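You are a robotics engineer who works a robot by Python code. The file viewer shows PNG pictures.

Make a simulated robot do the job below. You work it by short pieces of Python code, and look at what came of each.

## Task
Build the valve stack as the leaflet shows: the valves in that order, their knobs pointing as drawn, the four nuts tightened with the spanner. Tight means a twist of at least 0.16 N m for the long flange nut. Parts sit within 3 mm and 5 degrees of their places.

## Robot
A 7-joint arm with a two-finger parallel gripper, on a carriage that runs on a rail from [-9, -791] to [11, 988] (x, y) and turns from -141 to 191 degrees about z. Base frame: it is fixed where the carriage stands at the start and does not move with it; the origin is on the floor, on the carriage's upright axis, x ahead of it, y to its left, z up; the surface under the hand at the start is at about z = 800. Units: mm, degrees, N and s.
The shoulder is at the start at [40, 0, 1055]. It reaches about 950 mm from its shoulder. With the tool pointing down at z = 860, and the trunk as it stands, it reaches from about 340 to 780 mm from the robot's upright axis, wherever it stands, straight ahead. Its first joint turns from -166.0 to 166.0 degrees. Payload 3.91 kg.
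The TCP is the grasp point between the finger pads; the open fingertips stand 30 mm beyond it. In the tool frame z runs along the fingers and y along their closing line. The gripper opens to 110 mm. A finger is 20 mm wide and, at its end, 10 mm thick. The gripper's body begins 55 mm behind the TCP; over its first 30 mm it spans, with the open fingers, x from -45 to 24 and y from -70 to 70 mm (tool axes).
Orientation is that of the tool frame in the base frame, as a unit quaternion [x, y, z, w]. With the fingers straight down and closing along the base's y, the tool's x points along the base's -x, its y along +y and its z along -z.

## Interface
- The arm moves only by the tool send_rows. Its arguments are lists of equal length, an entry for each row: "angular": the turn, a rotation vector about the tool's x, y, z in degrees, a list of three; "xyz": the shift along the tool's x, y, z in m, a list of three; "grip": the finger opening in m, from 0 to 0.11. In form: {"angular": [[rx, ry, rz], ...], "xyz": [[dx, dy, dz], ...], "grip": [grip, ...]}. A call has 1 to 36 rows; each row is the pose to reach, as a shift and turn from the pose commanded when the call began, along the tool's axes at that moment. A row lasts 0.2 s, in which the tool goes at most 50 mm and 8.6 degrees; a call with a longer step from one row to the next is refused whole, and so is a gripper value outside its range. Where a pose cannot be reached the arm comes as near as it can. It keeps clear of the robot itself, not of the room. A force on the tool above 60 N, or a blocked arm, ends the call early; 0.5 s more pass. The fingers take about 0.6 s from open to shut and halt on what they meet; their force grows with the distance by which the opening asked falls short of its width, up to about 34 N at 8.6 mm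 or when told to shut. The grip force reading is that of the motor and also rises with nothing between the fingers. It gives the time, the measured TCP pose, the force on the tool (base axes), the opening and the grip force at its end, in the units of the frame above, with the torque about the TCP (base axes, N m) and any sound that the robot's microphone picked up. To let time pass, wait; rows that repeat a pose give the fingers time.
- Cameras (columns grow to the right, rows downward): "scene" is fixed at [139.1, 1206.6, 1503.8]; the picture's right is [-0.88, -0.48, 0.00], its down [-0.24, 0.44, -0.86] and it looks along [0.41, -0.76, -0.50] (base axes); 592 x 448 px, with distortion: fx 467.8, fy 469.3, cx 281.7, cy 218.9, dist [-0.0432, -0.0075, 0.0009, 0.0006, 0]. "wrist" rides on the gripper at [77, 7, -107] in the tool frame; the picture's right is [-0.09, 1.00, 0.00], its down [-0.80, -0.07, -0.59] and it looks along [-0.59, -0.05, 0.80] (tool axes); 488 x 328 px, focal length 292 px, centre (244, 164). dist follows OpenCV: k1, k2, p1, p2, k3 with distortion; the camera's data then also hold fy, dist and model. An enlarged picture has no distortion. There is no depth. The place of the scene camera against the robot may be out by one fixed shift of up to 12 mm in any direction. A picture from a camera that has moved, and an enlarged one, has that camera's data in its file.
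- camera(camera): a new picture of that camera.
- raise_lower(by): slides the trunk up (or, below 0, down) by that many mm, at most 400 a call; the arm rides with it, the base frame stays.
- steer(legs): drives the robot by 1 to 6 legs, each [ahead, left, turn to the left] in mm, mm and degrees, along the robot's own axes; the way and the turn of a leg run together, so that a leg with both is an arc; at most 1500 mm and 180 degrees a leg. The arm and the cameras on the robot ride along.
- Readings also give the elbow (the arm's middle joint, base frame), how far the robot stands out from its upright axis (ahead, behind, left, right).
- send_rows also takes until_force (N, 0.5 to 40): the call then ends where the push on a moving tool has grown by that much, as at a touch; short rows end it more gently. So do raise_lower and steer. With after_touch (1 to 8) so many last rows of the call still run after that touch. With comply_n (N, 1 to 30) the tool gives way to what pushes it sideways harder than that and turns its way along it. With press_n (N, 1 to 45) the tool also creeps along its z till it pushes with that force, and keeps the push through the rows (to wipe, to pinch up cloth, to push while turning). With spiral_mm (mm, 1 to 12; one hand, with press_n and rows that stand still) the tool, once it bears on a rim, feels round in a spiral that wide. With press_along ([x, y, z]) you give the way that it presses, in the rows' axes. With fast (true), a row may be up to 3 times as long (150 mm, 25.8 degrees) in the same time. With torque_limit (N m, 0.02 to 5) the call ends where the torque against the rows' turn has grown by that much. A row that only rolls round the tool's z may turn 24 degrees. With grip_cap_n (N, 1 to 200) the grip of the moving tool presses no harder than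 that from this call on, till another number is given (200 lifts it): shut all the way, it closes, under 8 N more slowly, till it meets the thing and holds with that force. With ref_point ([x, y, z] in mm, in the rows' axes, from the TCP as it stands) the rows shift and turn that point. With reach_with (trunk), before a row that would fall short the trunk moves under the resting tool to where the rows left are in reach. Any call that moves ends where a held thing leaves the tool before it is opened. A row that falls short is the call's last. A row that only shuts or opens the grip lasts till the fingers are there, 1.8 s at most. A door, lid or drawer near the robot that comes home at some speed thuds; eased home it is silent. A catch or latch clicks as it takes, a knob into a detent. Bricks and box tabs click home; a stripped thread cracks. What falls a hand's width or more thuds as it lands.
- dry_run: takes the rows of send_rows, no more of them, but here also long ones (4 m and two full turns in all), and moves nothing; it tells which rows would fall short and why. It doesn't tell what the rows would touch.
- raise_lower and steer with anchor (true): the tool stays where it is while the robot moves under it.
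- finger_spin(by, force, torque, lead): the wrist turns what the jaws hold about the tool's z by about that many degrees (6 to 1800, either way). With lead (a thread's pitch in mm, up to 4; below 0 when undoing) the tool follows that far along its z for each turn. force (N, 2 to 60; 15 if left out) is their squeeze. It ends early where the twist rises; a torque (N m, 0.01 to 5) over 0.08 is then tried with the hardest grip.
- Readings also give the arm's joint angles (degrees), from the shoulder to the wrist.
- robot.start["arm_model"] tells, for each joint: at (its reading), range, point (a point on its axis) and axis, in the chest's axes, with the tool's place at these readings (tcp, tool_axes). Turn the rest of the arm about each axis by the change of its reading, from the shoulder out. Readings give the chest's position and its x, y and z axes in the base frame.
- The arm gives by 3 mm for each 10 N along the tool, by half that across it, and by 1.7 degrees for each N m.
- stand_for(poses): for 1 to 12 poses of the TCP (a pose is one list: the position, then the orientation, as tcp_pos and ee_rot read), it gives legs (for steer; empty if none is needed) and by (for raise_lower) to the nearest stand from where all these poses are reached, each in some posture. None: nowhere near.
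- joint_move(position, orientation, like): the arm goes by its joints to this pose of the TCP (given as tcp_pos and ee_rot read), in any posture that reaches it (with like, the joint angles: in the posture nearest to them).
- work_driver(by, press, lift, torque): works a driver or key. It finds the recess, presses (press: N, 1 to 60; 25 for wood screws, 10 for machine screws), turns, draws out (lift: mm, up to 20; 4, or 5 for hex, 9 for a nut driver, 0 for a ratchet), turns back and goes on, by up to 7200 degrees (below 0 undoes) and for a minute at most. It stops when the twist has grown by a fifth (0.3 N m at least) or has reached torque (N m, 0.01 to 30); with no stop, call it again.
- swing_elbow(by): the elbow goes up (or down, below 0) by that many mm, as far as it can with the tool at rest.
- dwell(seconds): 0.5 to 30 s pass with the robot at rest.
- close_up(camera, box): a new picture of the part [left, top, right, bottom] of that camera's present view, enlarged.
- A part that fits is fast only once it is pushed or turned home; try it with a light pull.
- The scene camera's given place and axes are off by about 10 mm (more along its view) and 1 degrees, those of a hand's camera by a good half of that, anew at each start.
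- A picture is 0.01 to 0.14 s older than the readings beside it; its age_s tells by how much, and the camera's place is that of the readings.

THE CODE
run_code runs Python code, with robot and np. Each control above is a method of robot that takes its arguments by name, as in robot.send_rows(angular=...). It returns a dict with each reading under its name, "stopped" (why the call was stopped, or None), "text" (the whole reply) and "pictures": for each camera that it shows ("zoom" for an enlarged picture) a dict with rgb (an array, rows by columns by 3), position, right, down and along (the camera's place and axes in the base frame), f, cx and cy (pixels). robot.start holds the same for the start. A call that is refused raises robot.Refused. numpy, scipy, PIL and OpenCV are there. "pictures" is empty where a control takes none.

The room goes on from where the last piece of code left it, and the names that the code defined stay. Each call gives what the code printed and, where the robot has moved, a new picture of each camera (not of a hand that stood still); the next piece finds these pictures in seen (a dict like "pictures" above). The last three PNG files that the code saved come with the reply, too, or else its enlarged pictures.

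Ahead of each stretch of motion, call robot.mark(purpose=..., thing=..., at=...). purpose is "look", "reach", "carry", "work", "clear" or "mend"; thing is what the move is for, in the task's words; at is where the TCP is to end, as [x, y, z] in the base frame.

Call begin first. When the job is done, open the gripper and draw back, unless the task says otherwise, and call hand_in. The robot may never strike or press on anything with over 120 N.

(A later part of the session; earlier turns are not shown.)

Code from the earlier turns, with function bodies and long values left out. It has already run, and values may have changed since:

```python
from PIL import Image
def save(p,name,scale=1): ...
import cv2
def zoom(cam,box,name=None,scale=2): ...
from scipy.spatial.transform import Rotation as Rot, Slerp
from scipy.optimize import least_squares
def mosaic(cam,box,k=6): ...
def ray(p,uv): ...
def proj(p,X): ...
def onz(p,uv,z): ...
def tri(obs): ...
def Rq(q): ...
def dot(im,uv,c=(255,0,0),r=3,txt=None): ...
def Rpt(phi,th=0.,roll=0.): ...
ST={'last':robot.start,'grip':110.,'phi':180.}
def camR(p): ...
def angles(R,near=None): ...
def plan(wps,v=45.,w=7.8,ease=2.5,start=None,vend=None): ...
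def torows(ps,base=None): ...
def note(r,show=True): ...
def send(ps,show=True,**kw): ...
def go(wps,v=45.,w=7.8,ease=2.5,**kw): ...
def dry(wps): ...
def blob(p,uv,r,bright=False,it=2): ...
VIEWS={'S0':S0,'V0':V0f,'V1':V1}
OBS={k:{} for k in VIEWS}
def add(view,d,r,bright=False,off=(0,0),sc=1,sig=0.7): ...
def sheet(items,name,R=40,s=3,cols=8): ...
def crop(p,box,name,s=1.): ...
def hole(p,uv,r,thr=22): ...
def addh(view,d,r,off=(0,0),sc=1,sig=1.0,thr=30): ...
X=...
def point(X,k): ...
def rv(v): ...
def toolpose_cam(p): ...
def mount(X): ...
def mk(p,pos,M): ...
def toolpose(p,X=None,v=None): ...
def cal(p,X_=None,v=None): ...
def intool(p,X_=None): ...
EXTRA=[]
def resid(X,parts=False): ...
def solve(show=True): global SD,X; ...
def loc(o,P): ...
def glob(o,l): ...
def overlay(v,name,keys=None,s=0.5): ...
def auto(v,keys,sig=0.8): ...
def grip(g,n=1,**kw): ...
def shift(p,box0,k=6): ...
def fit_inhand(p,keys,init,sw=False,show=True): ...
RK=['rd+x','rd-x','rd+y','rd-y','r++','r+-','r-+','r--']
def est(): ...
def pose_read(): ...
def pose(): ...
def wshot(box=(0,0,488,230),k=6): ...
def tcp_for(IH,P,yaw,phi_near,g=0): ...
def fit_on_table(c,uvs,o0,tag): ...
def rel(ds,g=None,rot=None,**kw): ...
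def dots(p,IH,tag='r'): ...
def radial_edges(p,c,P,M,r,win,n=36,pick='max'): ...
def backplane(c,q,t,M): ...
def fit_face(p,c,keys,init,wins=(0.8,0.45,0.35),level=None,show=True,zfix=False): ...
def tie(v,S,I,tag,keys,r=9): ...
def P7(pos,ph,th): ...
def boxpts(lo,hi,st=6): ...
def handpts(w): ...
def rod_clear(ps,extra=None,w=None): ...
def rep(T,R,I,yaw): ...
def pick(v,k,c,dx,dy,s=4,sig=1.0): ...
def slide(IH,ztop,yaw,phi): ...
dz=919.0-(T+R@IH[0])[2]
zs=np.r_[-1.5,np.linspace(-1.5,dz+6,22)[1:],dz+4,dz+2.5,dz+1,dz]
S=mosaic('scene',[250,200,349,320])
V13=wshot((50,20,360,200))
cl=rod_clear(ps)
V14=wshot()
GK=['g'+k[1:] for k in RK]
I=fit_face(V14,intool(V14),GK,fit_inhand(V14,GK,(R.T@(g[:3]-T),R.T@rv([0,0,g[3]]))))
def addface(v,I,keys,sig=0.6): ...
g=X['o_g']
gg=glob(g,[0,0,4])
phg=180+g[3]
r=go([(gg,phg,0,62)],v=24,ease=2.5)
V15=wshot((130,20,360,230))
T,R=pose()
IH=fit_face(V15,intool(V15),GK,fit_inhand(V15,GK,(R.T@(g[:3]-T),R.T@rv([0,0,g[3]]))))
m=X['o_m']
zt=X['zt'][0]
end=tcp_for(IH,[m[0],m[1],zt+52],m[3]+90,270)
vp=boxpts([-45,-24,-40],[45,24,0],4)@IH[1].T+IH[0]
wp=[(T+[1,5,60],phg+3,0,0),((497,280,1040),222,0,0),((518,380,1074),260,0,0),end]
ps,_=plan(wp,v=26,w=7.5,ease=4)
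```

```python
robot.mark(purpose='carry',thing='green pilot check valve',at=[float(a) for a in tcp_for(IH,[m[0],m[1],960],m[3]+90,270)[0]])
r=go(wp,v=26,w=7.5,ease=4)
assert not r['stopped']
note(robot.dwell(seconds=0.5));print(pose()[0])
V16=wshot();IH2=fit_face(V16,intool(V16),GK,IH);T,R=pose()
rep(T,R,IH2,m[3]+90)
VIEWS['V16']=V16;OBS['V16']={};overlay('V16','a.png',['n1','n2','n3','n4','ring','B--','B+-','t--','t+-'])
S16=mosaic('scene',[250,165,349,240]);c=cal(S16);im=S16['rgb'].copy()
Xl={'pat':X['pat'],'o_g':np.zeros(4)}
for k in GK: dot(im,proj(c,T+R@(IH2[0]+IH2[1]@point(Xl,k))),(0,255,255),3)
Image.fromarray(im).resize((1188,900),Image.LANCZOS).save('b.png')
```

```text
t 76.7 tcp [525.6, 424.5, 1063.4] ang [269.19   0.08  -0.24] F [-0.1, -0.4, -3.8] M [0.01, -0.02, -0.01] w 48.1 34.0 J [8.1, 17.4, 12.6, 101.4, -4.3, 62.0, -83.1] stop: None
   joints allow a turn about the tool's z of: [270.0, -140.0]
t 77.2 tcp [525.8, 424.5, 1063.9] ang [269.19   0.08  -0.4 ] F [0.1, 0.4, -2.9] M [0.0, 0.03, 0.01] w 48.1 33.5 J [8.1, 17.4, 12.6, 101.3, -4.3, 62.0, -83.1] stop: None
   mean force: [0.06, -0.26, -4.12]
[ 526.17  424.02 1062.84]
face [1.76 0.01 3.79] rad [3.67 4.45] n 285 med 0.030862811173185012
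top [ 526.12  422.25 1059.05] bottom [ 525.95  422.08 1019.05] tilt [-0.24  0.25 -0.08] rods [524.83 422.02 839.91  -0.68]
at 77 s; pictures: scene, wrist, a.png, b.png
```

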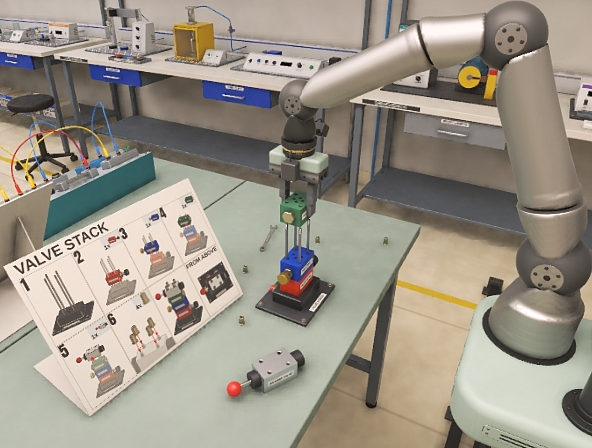

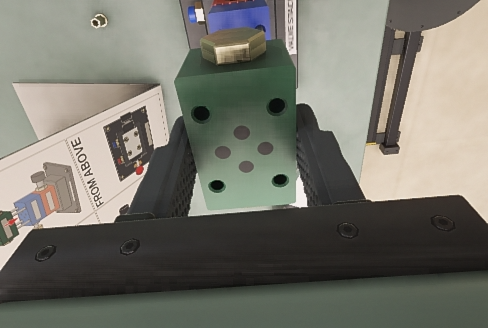

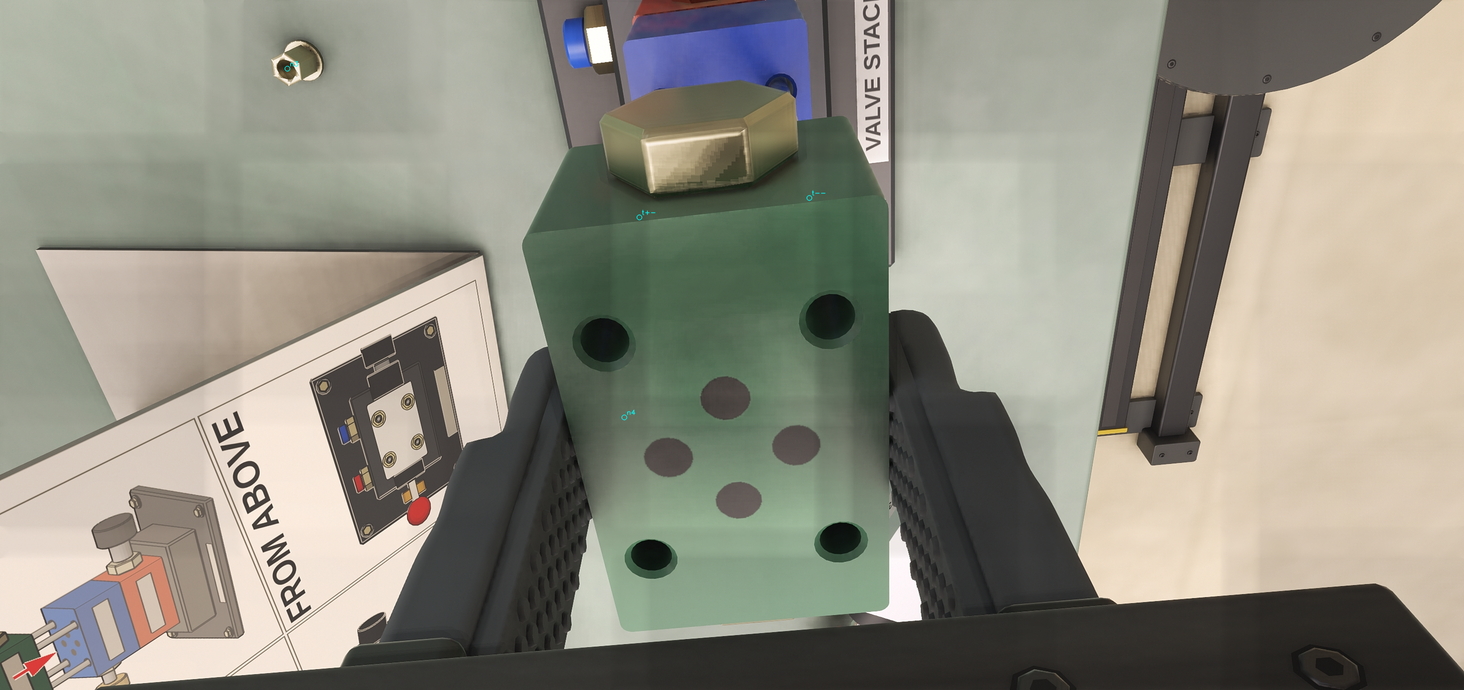

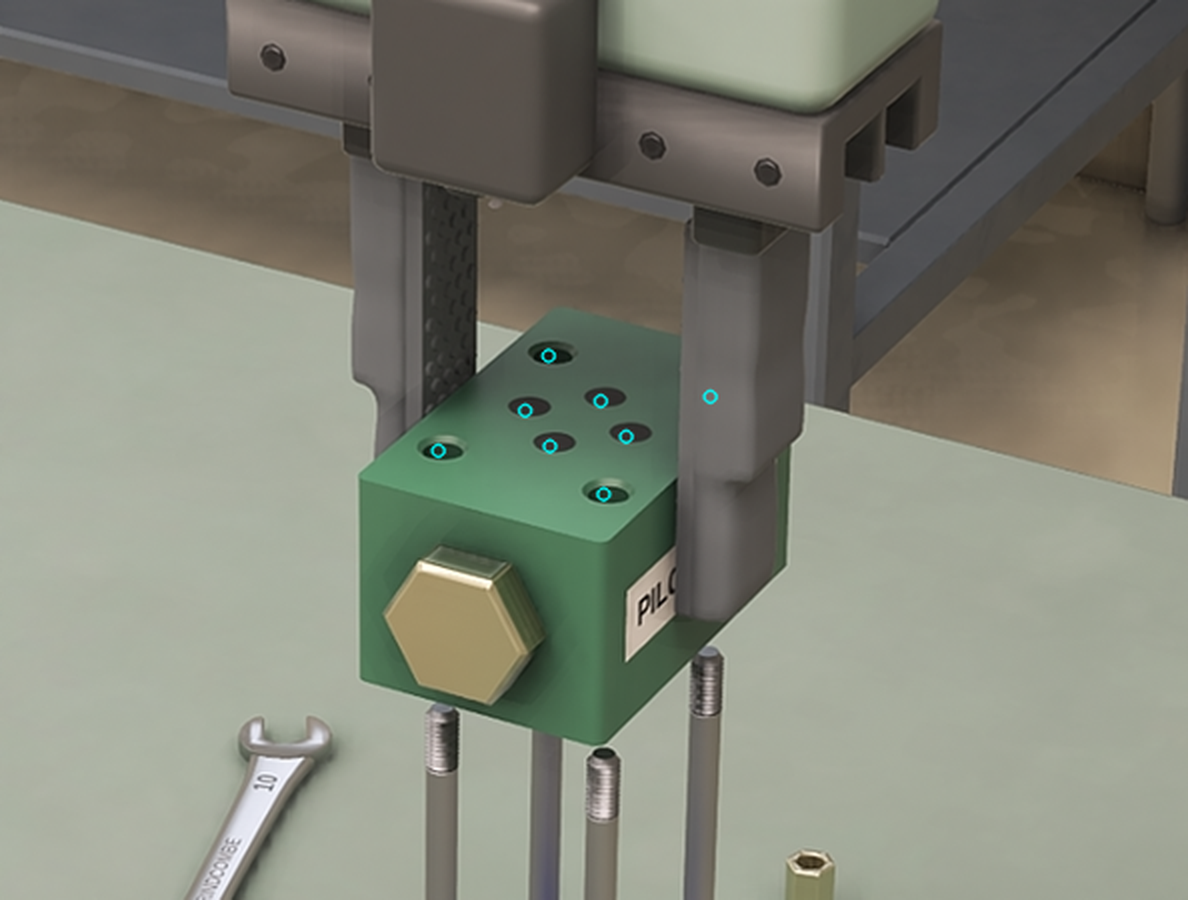

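```python
add('V16',{'n3':(287.5,68)},0,sc=2,sig=2.5)
tie('V16',S16,IH2,'g',GK[:4])
solve(False);print({k:round(float(np.sqrt(np.mean(e**2))),2) for k,e in resid(X,True).items()},X['v_V16'],SD['v_V16'])
m=X['o_m'];zt=X['zt'][0];IH=fit_face(V16,intool(V16),GK,IH2)
T,R=toolpose(V16,X,'V16');rep(T,R,IH,m[3]+90)
ST['est']=(T,R);ST['est_t']=ST['last']['t']
def slide(IH,ztop,yaw,phi,uf=10):
    a=tcp_for(IH,[m[0],m[1],zt+47],yaw,phi);ps,_=plan([a],v=4,ease=1);Rr=ps[-1][1];z0=a[0][2];z1=z0+ztop-1.0-(zt+47)
    zs=np.r_[np.linspace(z0,z1+6,int(np.ceil((z0-z1-6)/5))+1)[1:],z1+4,z1+2.5,z1+1,z1]
    ps+=[(np.r_[a[0][:2],z],Rr,0) for z in zs];print(len(ps))
    r=send(ps,until_force=uf);rep(*pose(),IH,yaw);return r
r=slide(IH,960,m[3]+90,270)
S=mosaic('scene',[250,200,349,320]);save(S,'a.png',1.5)
```

```text
scene tie [ 2.51 -2.01  2.26 -2.09  2.38 -2.19  2.22 -2.07]
{'S0': 0.44, 'V0': 0.44, 'pV0': 0.49, 'V1': 0.33, 'pV1': 1.69, 'V2': 0.41, 'pV2': 0.21, 'V4': 0.4, 'pV4': 0.84, 'V8': 0.31, 'pV8': 0.66, 'V9': 0.19, 'pV9': 0.2, 'V11': 0.19, 'pV11': 0.63, 'V14': 0.14, 'pV14': 0.69, 'V13': 0.39, 'pV13': 0.71, 'V16': 0.41, 'pV16': 0.76, 'fing': 0.49, 'prior': 0.67, 'x0': 0.16, 'x1': 0.24} [-0.44 -0.31  0.49  0.01 -0.01 -0.01] [0.27 0.32 0.32 0.05 0.06 0.06]
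face [ 1.62 -0.    3.91] rad [3.67 4.45] n 285 med 0.030585109339424044
top [ 525.69  422.07 1059.42] bottom [ 525.57  421.9  1019.42] tilt [-0.25  0.18 -0.06] rods [524.9  422.06 839.62  -0.66]
25
t 82.5 tcp [524.7, 424.8, 963.1] ang [269.11  -0.16   0.16] F [0.3, -0.4, -3.7] M [0.02, 0.0, 0.01] w 48.1 34.5 J [7.3, 24.6, 11.8, 108.6, -6.4, 47.3, -81.3] stop: None
   joints allow a turn about the tool's z of: [310.0, -140.0]
top [524.36 421.87 958.97] bottom [524.54 421.87 918.97] tilt [-0.   -0.26 -0.17] rods [524.9  422.06 839.62  -0.66]
at 82 s; pictures: scene, wrist, a.png
```

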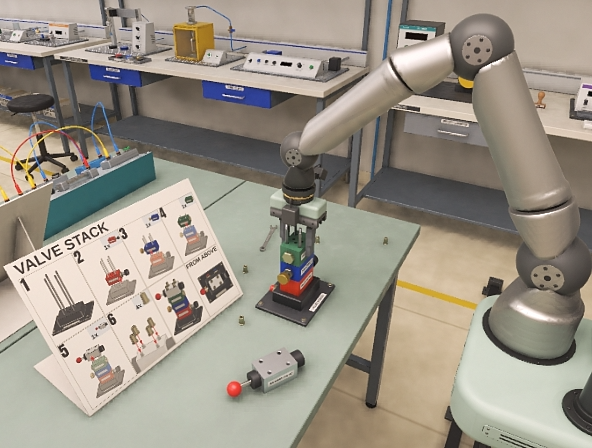

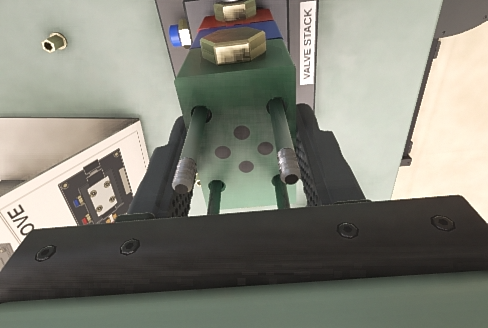

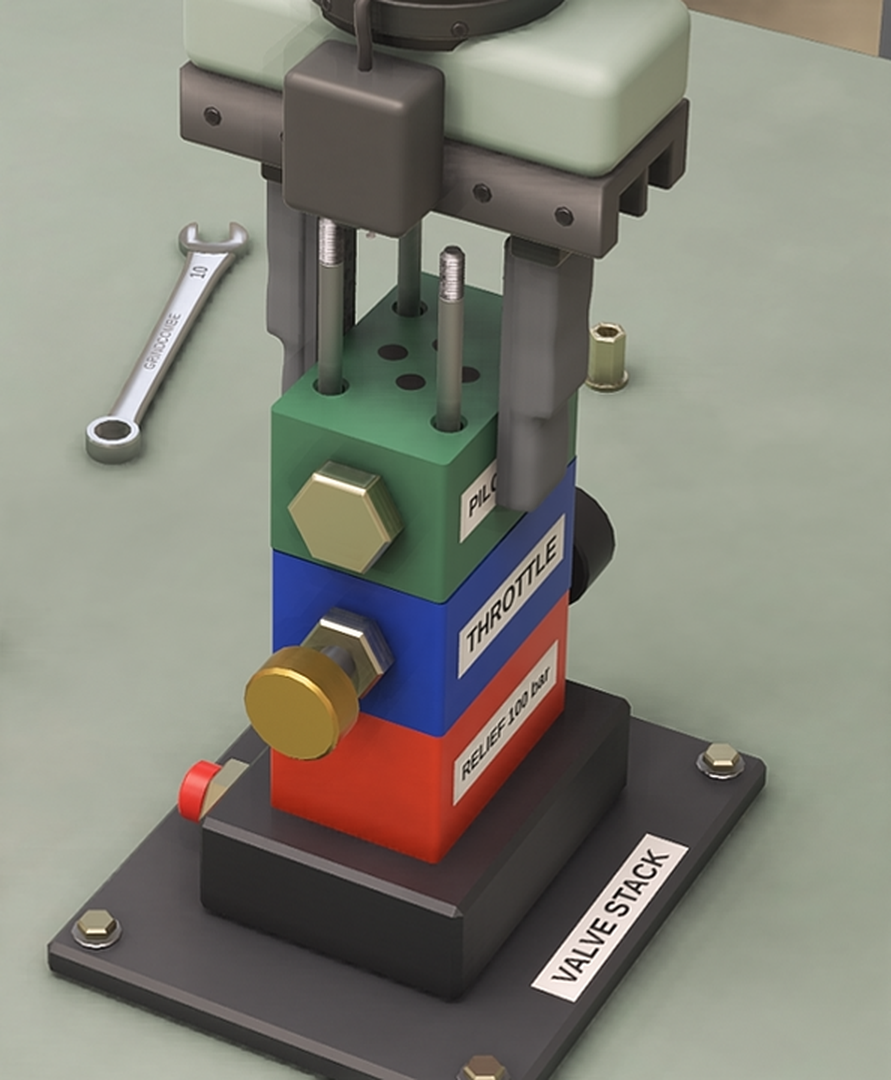

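```python
r=rel([(0,0,-0.7),(0,0,-1.4),(0,0,-1.4)],until_force=6)
robot.mark(purpose='clear',thing='green pilot check valve',at=[525,428,1050])
grip(64)
T,R=pose();h=X['o_h'];gh=glob(h,[0,3,4]);phh=270+h[3];print(h,gh,phh)
wp=[(T+[0,1,55],269,0,64),((517,455,1058),267,0,66),((480,570,1020),252,0,70),(gh+[0,0,75],phh,0,70)]
ps,_=plan(wp,v=42,w=7.8,ease=3);cl=rod_clear(ps);print(len(ps),cl);assert cl.min()>6
robot.mark(purpose='reach',thing='hand valve',at=[float(a) for a in gh])
r=go(wp,v=42,w=7.8,ease=3);assert not r['stopped']
note(robot.dwell(seconds=0.5))
V17=wshot();VIEWS['V17']=V17;OBS['V17']={};HK=['h++','h+-','h-+','h--'];overlay('V17','a.png',HK+['n4'])
T,R=pose()
I=fit_face(V17,intool(V17),HK,fit_inhand(V17,HK,(R.T@(h[:3]-T),R.T@rv([0,0,h[3]]))),level=R.T@[0,0,1])
print('hand valve seen',T+R@I[0],np.degrees(Rot.from_matrix(R@I[1]).as_rotvec()),'map',h)
```

```text
t 83.2 tcp [524.7, 424.8, 963.1] ang [269.11  -0.16   0.16] F [-0.7, -0.3, -3.0] M [-0.03, 0.04, 0.03] w 48.1 34.2 J [7.3, 24.6, 11.8, 108.6, -6.4, 47.3, -81.3] stop: None
   joints allow a turn about the tool's z of: [310.0, -140.0]
t 83.8 tcp [524.2, 424.2, 963.7] ang [269.11  -0.16   0.16] F [0.1, -0.4, -0.1] M [-0.01, 0.0, 0.0] w 64.0 0.3 J [7.4, 24.5, 11.8, 108.8, -6.4, 47.2, -81.4] stop: None
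   mean force: [0.01, -0.08, -1.22] | joints allow a turn about the tool's z of: [310.0, -140.0]
[454.24 652.53 839.09 -29.53] [455.72 655.14 843.09] 240.46590821607617
12 [ 14.  14.  13.  21.  34.  63.  93. 116. 129. 141. 147. 150.]
t 86.6 tcp [456.2, 657.6, 918.0] ang [240.67  -0.06  -0.1 ] F [0.4, 0.1, -0.4] M [-0.02, -0.01, 0.0] w 69.8 0.1 J [-21.3, 29.5, 12.6, 109.6, -9.2, 41.9, -21.4] stop: None
   joints allow a turn about the tool's z of: [250.0, -190.0]
t 87.1 tcp [456.1, 657.5, 918.2] ang [240.77  -0.06  -0.1 ] F [-0.2, 1.4, -0.6] M [0.04, -0.01, 0.02] w 69.8 0.0 J [-21.3, 29.5, 12.6, 109.7, -9.1, 41.9, -21.5] stop: None
   mean force: [0.02, 0.17, 0.16]
in hand [ 4.27 -0.38 78.57] ok [1 0 1 1] res [ 0.  0.  0.  0. -0. -0.]
face [ 4.24 -0.37 78.68] rad [3.5  4.44] n 149 med 0.01634260540799204
hand valve seen [454.09 653.3  839.85] [  0.     0.   -29.49] map [454.24 652.53 839.09 -29.53]
at 87 s; pictures: scene, wrist, a.png
```

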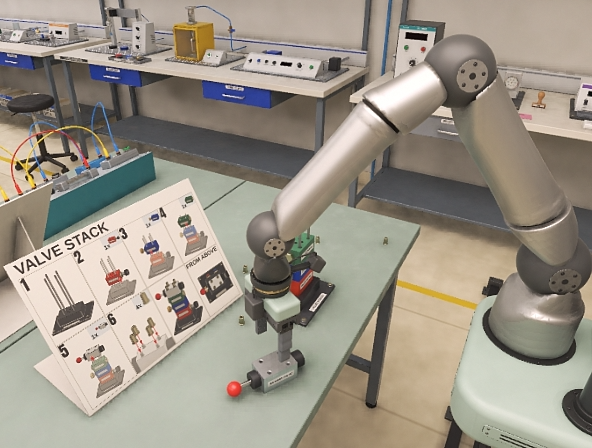

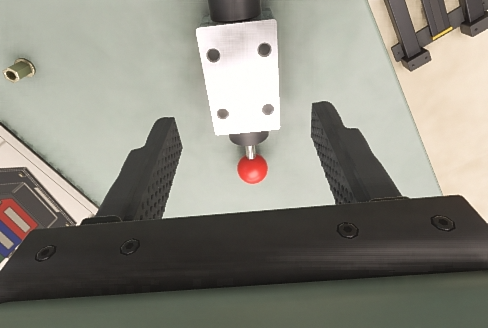

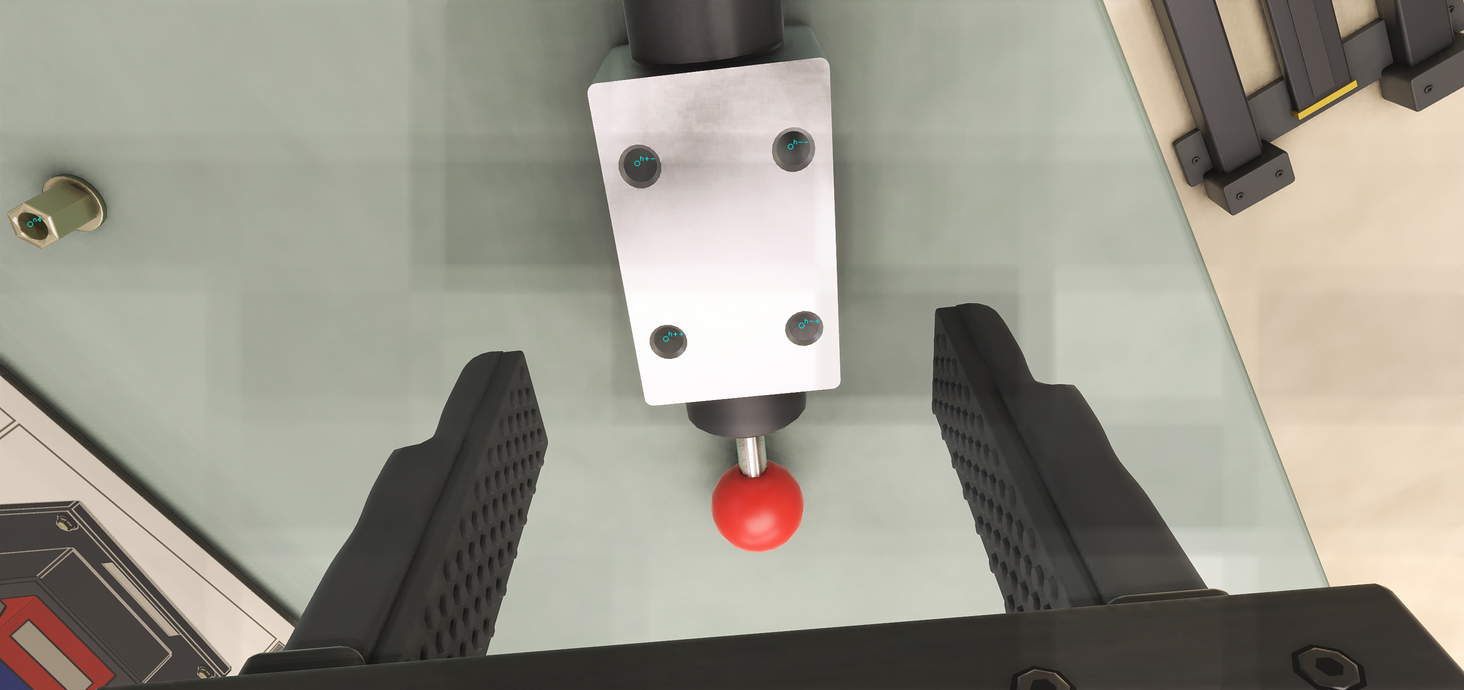

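```python
addface('V17',I,HK);add('V17',{'n4':(33,226.5)},0,sc=2,sig=2)
solve(False);h=X['o_h'];gh=glob(h,[0,2,3]);phh=270+h[3];print(h,X['v_V17'])
ST['est']=toolpose(V17,X,'V17');ST['est_t']=ST['last']['t']
r=go([(gh,phh,0,62)],v=24,ease=2.5);print(gh,pose()[0]);assert not r['stopped']
grip(0)
V18=wshot((130,20,360,230));T,R=pose()
IH=fit_face(V18,intool(V18),HK,fit_inhand(V18,HK,(R.T@(h[:3]-T),R.T@rv([0,0,h[3]]))),level=R.T@[0,0,1])
print('world',T+R@IH[0],np.degrees(Rot.from_matrix(R@IH[1]).as_rotvec()))
m=X['o_m'];zt=X['zt'][0];end=tcp_for(IH,[m[0],m[1],zt+52],m[3],270)
vp=np.vstack([boxpts([-24,-37,-40],[24,37,0],4),boxpts([-18,-66,-38],[18,98,-2],4)])@IH[1].T+IH[0]
wp=[(T+[1,-3,70],phh+1,0,0),((478,575,1035),253,0,0),((513,468,1074),266,0,0),end]
ps,_=plan(wp,v=26,w=7.5,ease=4);print(len(ps),rod_clear(ps,vp,48),end)
save(V18,'a.png',0.6)
```

```text
[454.18 652.79 839.25 -29.49] [ 0.13 -0.42 -0.35  0.02  0.01 -0.01]
t 88.7 tcp [454.5, 655.4, 843.0] ang [240.16  -0.31  -0.08] F [0.2, -0.1, 0.5] M [0.0, -0.01, 0.0] w 62.5 0.0 J [-23.1, 37.5, 10.2, 111.5, -11.7, 31.7, -19.0] stop: None
   joints allow a turn about the tool's z of: [250.0, -190.0]
[455.17 654.53 842.25] [454.7  654.19 842.37]
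t 89.7 tcp [454.0, 655.4, 843.2] ang [240.16  -0.41  -0.03] F [-0.1, 0.7, -0.4] M [-0.1, 0.05, 0.04] w 47.7 34.1 J [-23.1, 37.5, 10.3, 111.6, -11.7, 31.6, -19.0] stop: None
   mean force: [0.09, -0.4, 0.24] | joints allow a turn about the tool's z of: [250.0, -190.0]
in hand [1.66 0.75 3.32] ok [0 0 1 1] res [ 0. -0. -0.  0.]
face [1.25 0.59 3.65] rad [3.5  4.48] n 113 med 0.057730539136985115
world [452.5  653.92 839.05] [  0.     0.   -31.15]
19 [150. 150. 149. 147. 145. 142. 134. 119. 101.  80.  58.  34.  17.  22.  23.  21.  16.  13.  12.] (array([ 525.46,  423.41, 1063.27]), np.float64(270.68150550221986), np.float64(-0.3305124965067338), 0, np.float64(0.05855756384220831))
at 90 s; pictures: scene, wrist, a.png
```

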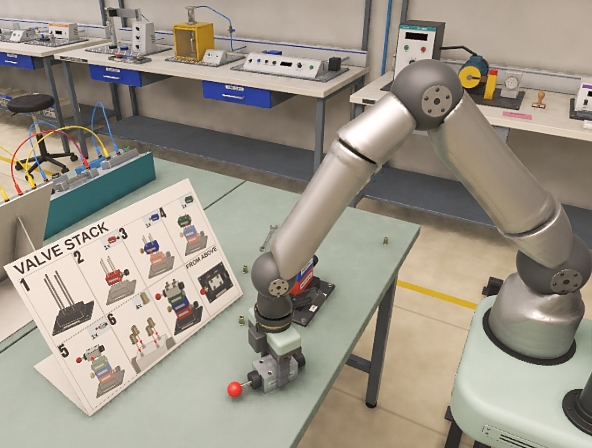

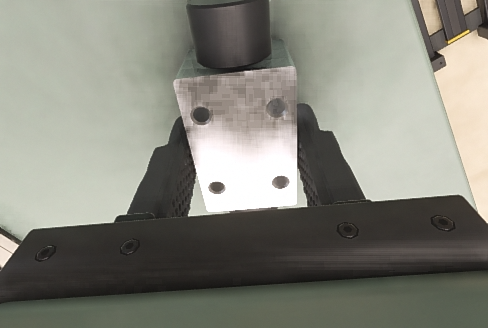

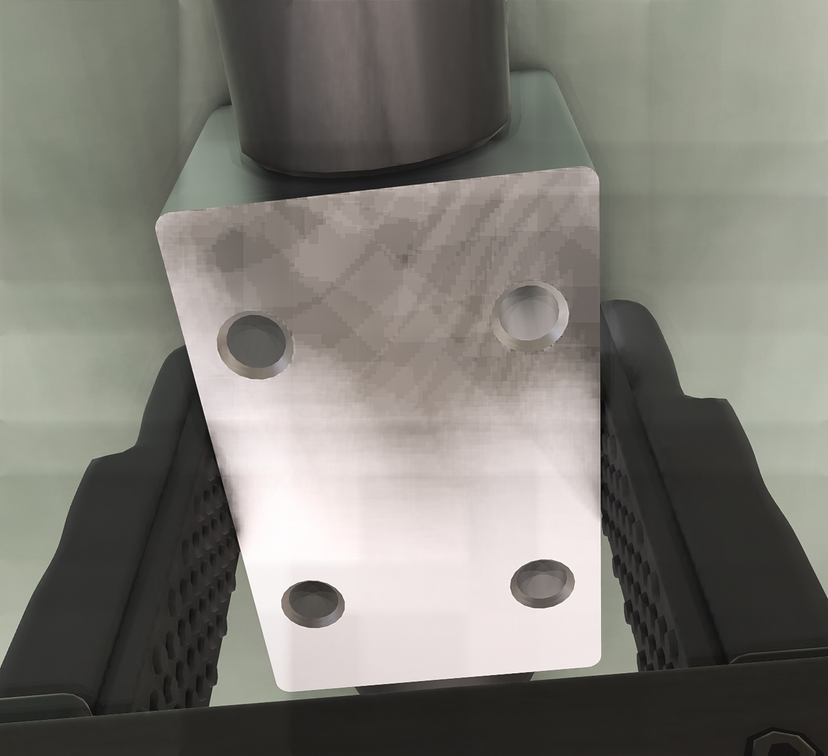

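```python
def pnp(c,L,uv,init):
    s=least_squares(lambda x:(proj(c,init[0]+x[:3]+L@(init[1]@rv(x[3:])).T)-uv).ravel(),np.zeros(6));print('pnp',s.fun.round(1))
    return init[0]+s.x[:3],init[1]@rv(s.x[3:])
Xl={'pat':X['pat'],'o_h':np.zeros(4)};L=np.array([point(Xl,k) for k in HK])
i0=pnp(intool(V18),L,np.array([(313,603),(255,344),(542,583),(530,316)])/0.6,IH)
IH=fit_face(V18,intool(V18),HK,i0,wins=(0.4,0.3,0.3),level=R.T@[0,0,1])
print('world',T+R@IH[0],np.degrees(Rot.from_matrix(R@IH[1]).as_rotvec()))
assert abs(IH[0][1])<0.2
end=tcp_for(IH,[m[0],m[1],zt+52],m[3],270);wp[-1]=end
robot.mark(purpose='carry',thing='hand valve',at=[float(a) for a in tcp_for(IH,[m[0],m[1],1000],m[3],270)[0]])
r=go(wp,v=26,w=7.5,ease=4)
assert not r['stopped']
note(robot.dwell(seconds=0.5));print(pose()[0])
V19=wshot();T,R=pose();IH2=fit_face(V19,intool(V19),HK,IH,wins=(0.4,0.3),level=IH[1][:,2])
rep(T,R,IH2,m[3])
VIEWS['V19']=V19;OBS['V19']={};overlay('V19','a.png',['n1','n2','n3','n4','ring','B--','B+-','t--','t+-'])
S19=mosaic('scene',[250,165,349,240]);c=cal(S19);im=S19['rgb'].copy()
for k in HK: dot(im,proj(c,T+R@(IH2[0]+IH2[1]@point(Xl,k))),(0,255,255),3)
Image.fromarray(im).resize((1188,900),Image.LANCZOS).save('b.png')
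```

```text
pnp [-0.5 -0.2  0.3  0.2  0.4  0.1 -0.2 -0.1]
face [ 1.68 -0.01  2.66] rad [3.5  4.45] n 149 med 0.01738010561718717
world [452.81 653.23 840.03] [  0.01   0.   -29.64]
t 93.9 tcp [527.7, 423.7, 1061.6] ang [269.03  -0.08   0.08] F [-0.2, 0.4, -6.4] M [-0.02, -0.01, 0.04] w 47.7 33.5 J [7.3, 17.7, 11.6, 101.2, -3.9, 61.5, -83.3] stop: None
   joints allow a turn about the tool's z of: [270.0, -140.0]
t 94.4 tcp [527.5, 423.8, 1061.8] ang [269.03   0.    -0.  ] F [0.6, -0.1, -5.6] M [-0.03, -0.01, 0.0] w 47.7 34.4 J [7.3, 17.7, 11.6, 101.2, -3.9, 61.5, -83.3] stop: None
   mean force: [0.15, -0.09, -5.79]
[ 527.83  423.17 1061.14]
face [ 1.67 -0.01  2.67] rad [3.5  4.45] n 149 med 0.020659300759261257
top [ 527.82  421.49 1058.47] bottom [ 527.8   421.19 1018.47] tilt [-0.44  0.02 -0.17] rods [524.88 422.17 839.66  -0.66]
at 94 s; pictures: scene, wrist, a.png, b.png
```

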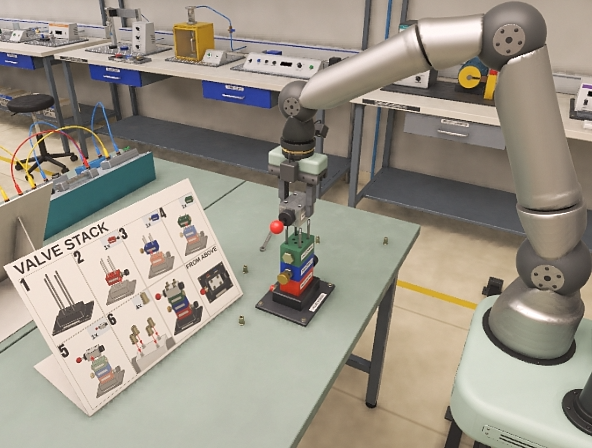

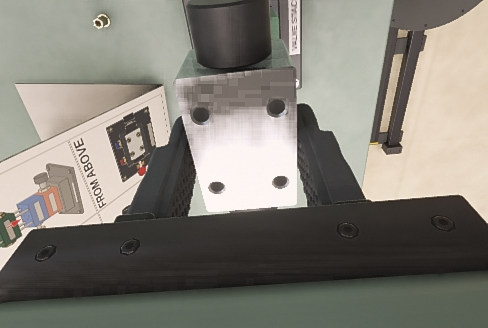

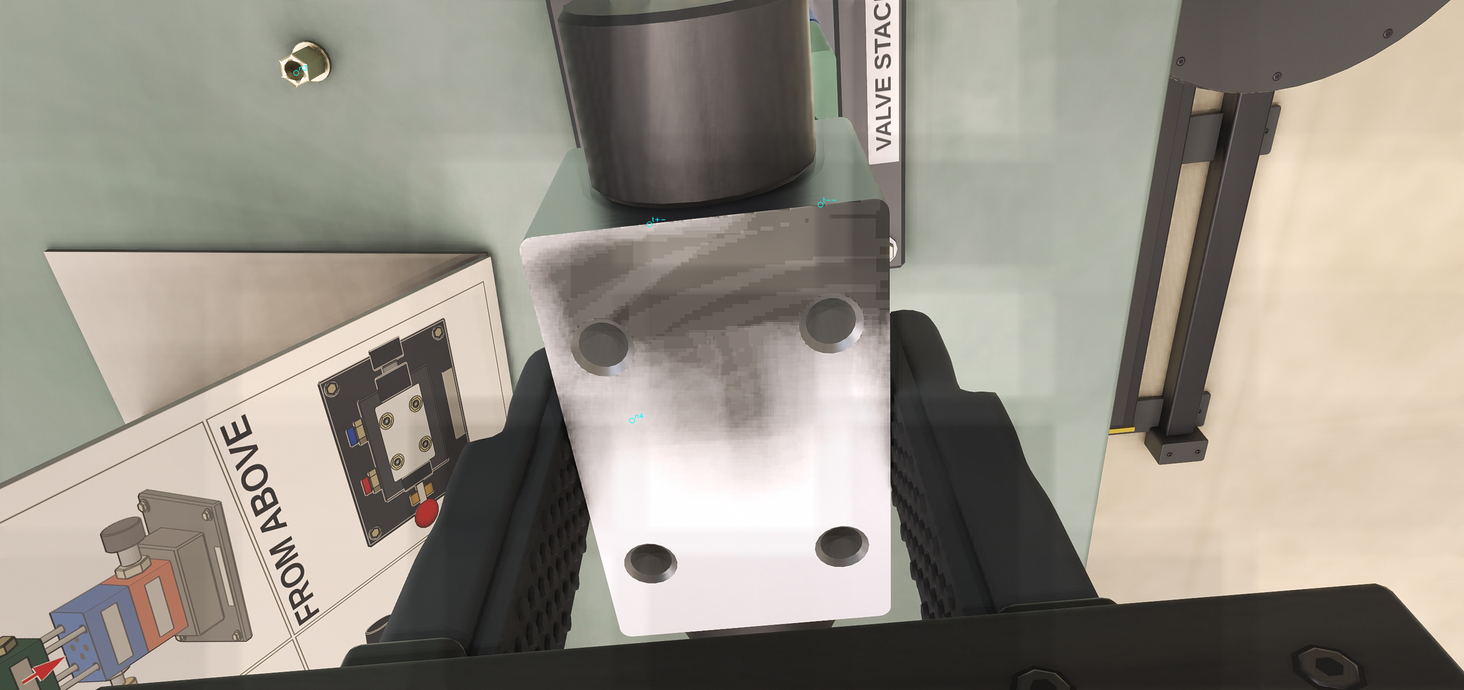

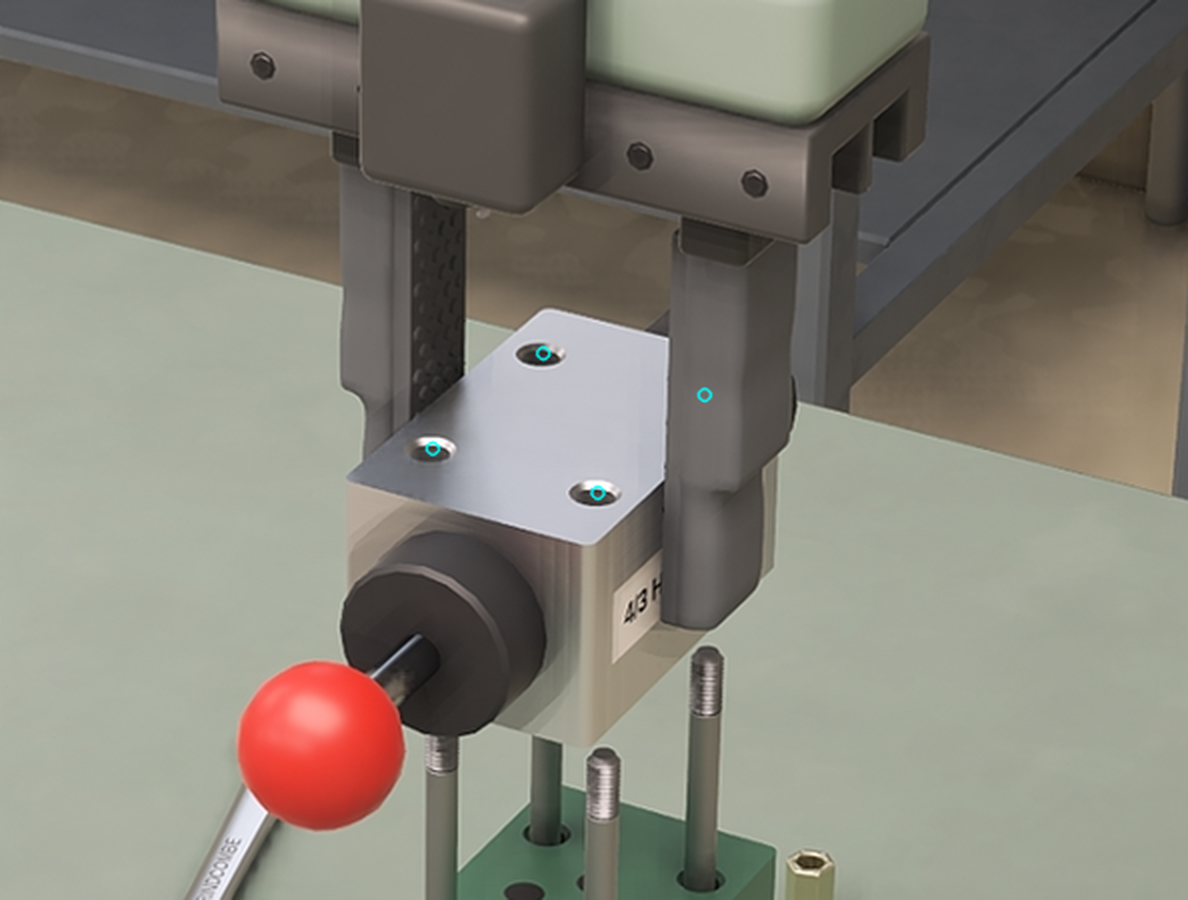

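```python
add('V19',{'n3':(293.7,70.3)},0,sc=2,sig=2.5)
def tie2(v,S,Ls,uv,sig=0.8):
    Ls=np.array(Ls);uv=np.array(uv,float);T,R=toolpose(VIEWS[v],X,v);print('scene tie',(uv-proj(cal(S),T+Ls@R.T)).ravel())
    def f(X_):
        T,R=toolpose(VIEWS[v],X_,v);return (proj(cal(S,X_),T+Ls@R.T)-uv).ravel()/sig
    EXTRA.append(f)
tie2('V19',S19,[IH2[0]+IH2[1]@point(Xl,k) for k in ['h+-','h++','h-+']],np.array([(540.5,353.5),(431,449),(595.5,493)])/2)
solve(False);print(X['v_V19'],SD['v_V19'])
m=X['o_m'];zt=X['zt'][0];IH=fit_face(V19,intool(V19),HK,IH2,wins=(0.4,0.3),level=IH[1][:,2])
T,R=toolpose(V19,X,'V19');rep(T,R,IH,m[3])
ST['est']=(T,R);ST['est_t']=ST['last']['t']
r=slide(IH,999,m[3],270)
S=mosaic('scene',[250,180,349,300]);save(S,'a.png',1.5)
```

```text
scene tie [-1.46  0.15 -0.94  0.19 -1.16  0.01]
[ 0.1   0.42  0.06 -0.03 -0.03 -0.02] [0.25 0.32 0.28 0.06 0.06 0.06]
face [ 1.63 -0.02  2.72] rad [3.5  4.45] n 149 med 0.020170898150444927
top [ 527.92  421.95 1058.48] bottom [ 527.89  421.62 1018.48] tilt [-0.47  0.04 -0.16] rods [524.9  422.12 839.61  -0.67]
18
t 98.2 tcp [525.2, 425.3, 1002.9] ang [269.35  -0.49   0.16] F [1.4, -2.0, -2.1] M [-0.1, 0.07, -0.05] w 47.7 34.4 J [7.2, 21.2, 11.4, 106.5, -4.5, 52.5, -83.1] stop: None
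   joints allow a turn about the tool's z of: [310.0, -140.0]
top [524.65 422.46 999.72] bottom [524.74 422.58 959.72] tilt [ 0.17 -0.14  0.13] rods [524.9  422.12 839.61  -0.67]
at 98 s; pictures: scene, wrist, a.png
```

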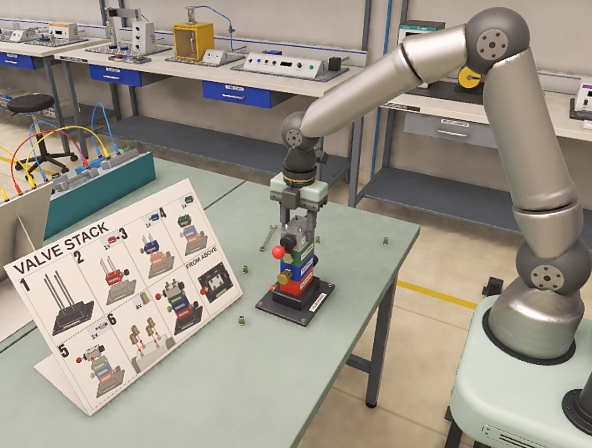

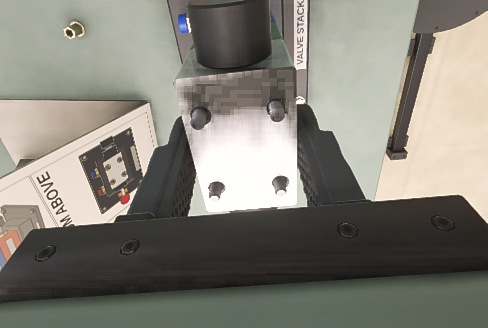

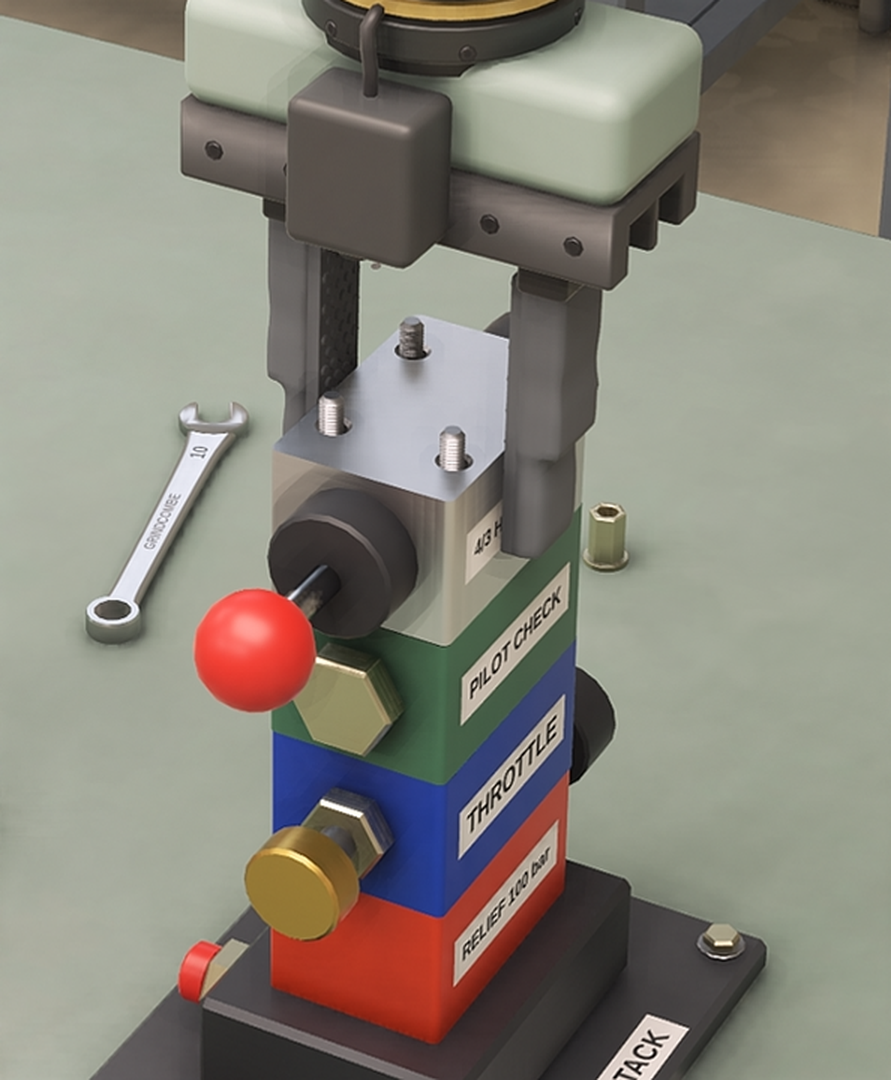

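```python
V20=wshot((130,20,360,230));VIEWS['V20']=V20;OBS['V20']={}
def ortho(p,c,P,M=np.eye(3),half=10,s=20,grid=True,lab=''):
    """plane through P with axes M[:,0] (right), M[:,1] (up)"""
    n=int(2*half*s);u=(np.arange(n)+.5)/s-half
    U,Vv=np.meshgrid(u,-u);uv=proj(c,(np.asarray(P)+U.reshape(-1,1)*M[:,0]+Vv.reshape(-1,1)*M[:,1]))-.5
    im=cv2.remap(p['rgb'],uv[:,0].reshape(n,n).astype(np.float32),uv[:,1].reshape(n,n).astype(np.float32),cv2.INTER_CUBIC)
    if grid:
        cv2.line(im,(n//2-8,n//2),(n//2+8,n//2),(0,255,255),1);cv2.line(im,(n//2,n//2-8),(n//2,n//2+8),(0,255,255),1)
        cv2.putText(im,lab,(3,15),0,0.5,(255,255,0),1,cv2.LINE_AA)
    return im
ims=[ortho(VIEWS[v],cal(VIEWS[v],X,v),point(X,k),lab=v+k) for v,k in [('V14','n1'),('V14','n2'),('V11','n3'),('V17','n4'),('V0','n1'),('V0','n2'),('V13','n3'),('V9','n4')]]
Image.fromarray(np.vstack([np.hstack(ims[:4]),np.hstack(ims[4:])])).save('a.png')
overlay('V20','b.png',['t++','t+-','t-+','t--'],s=0.9)
for k in['n1','n2','n3','n4']: print(k,X['p_'+k])
```

```text
n1 [412.77  94.48 817.02]
n2 [582.11 180.94 816.86]
n3 [684.81 393.66 817.27]
n4 [591.01 557.2  817.44]
at 98 s; pictures: a.png, b.png
```

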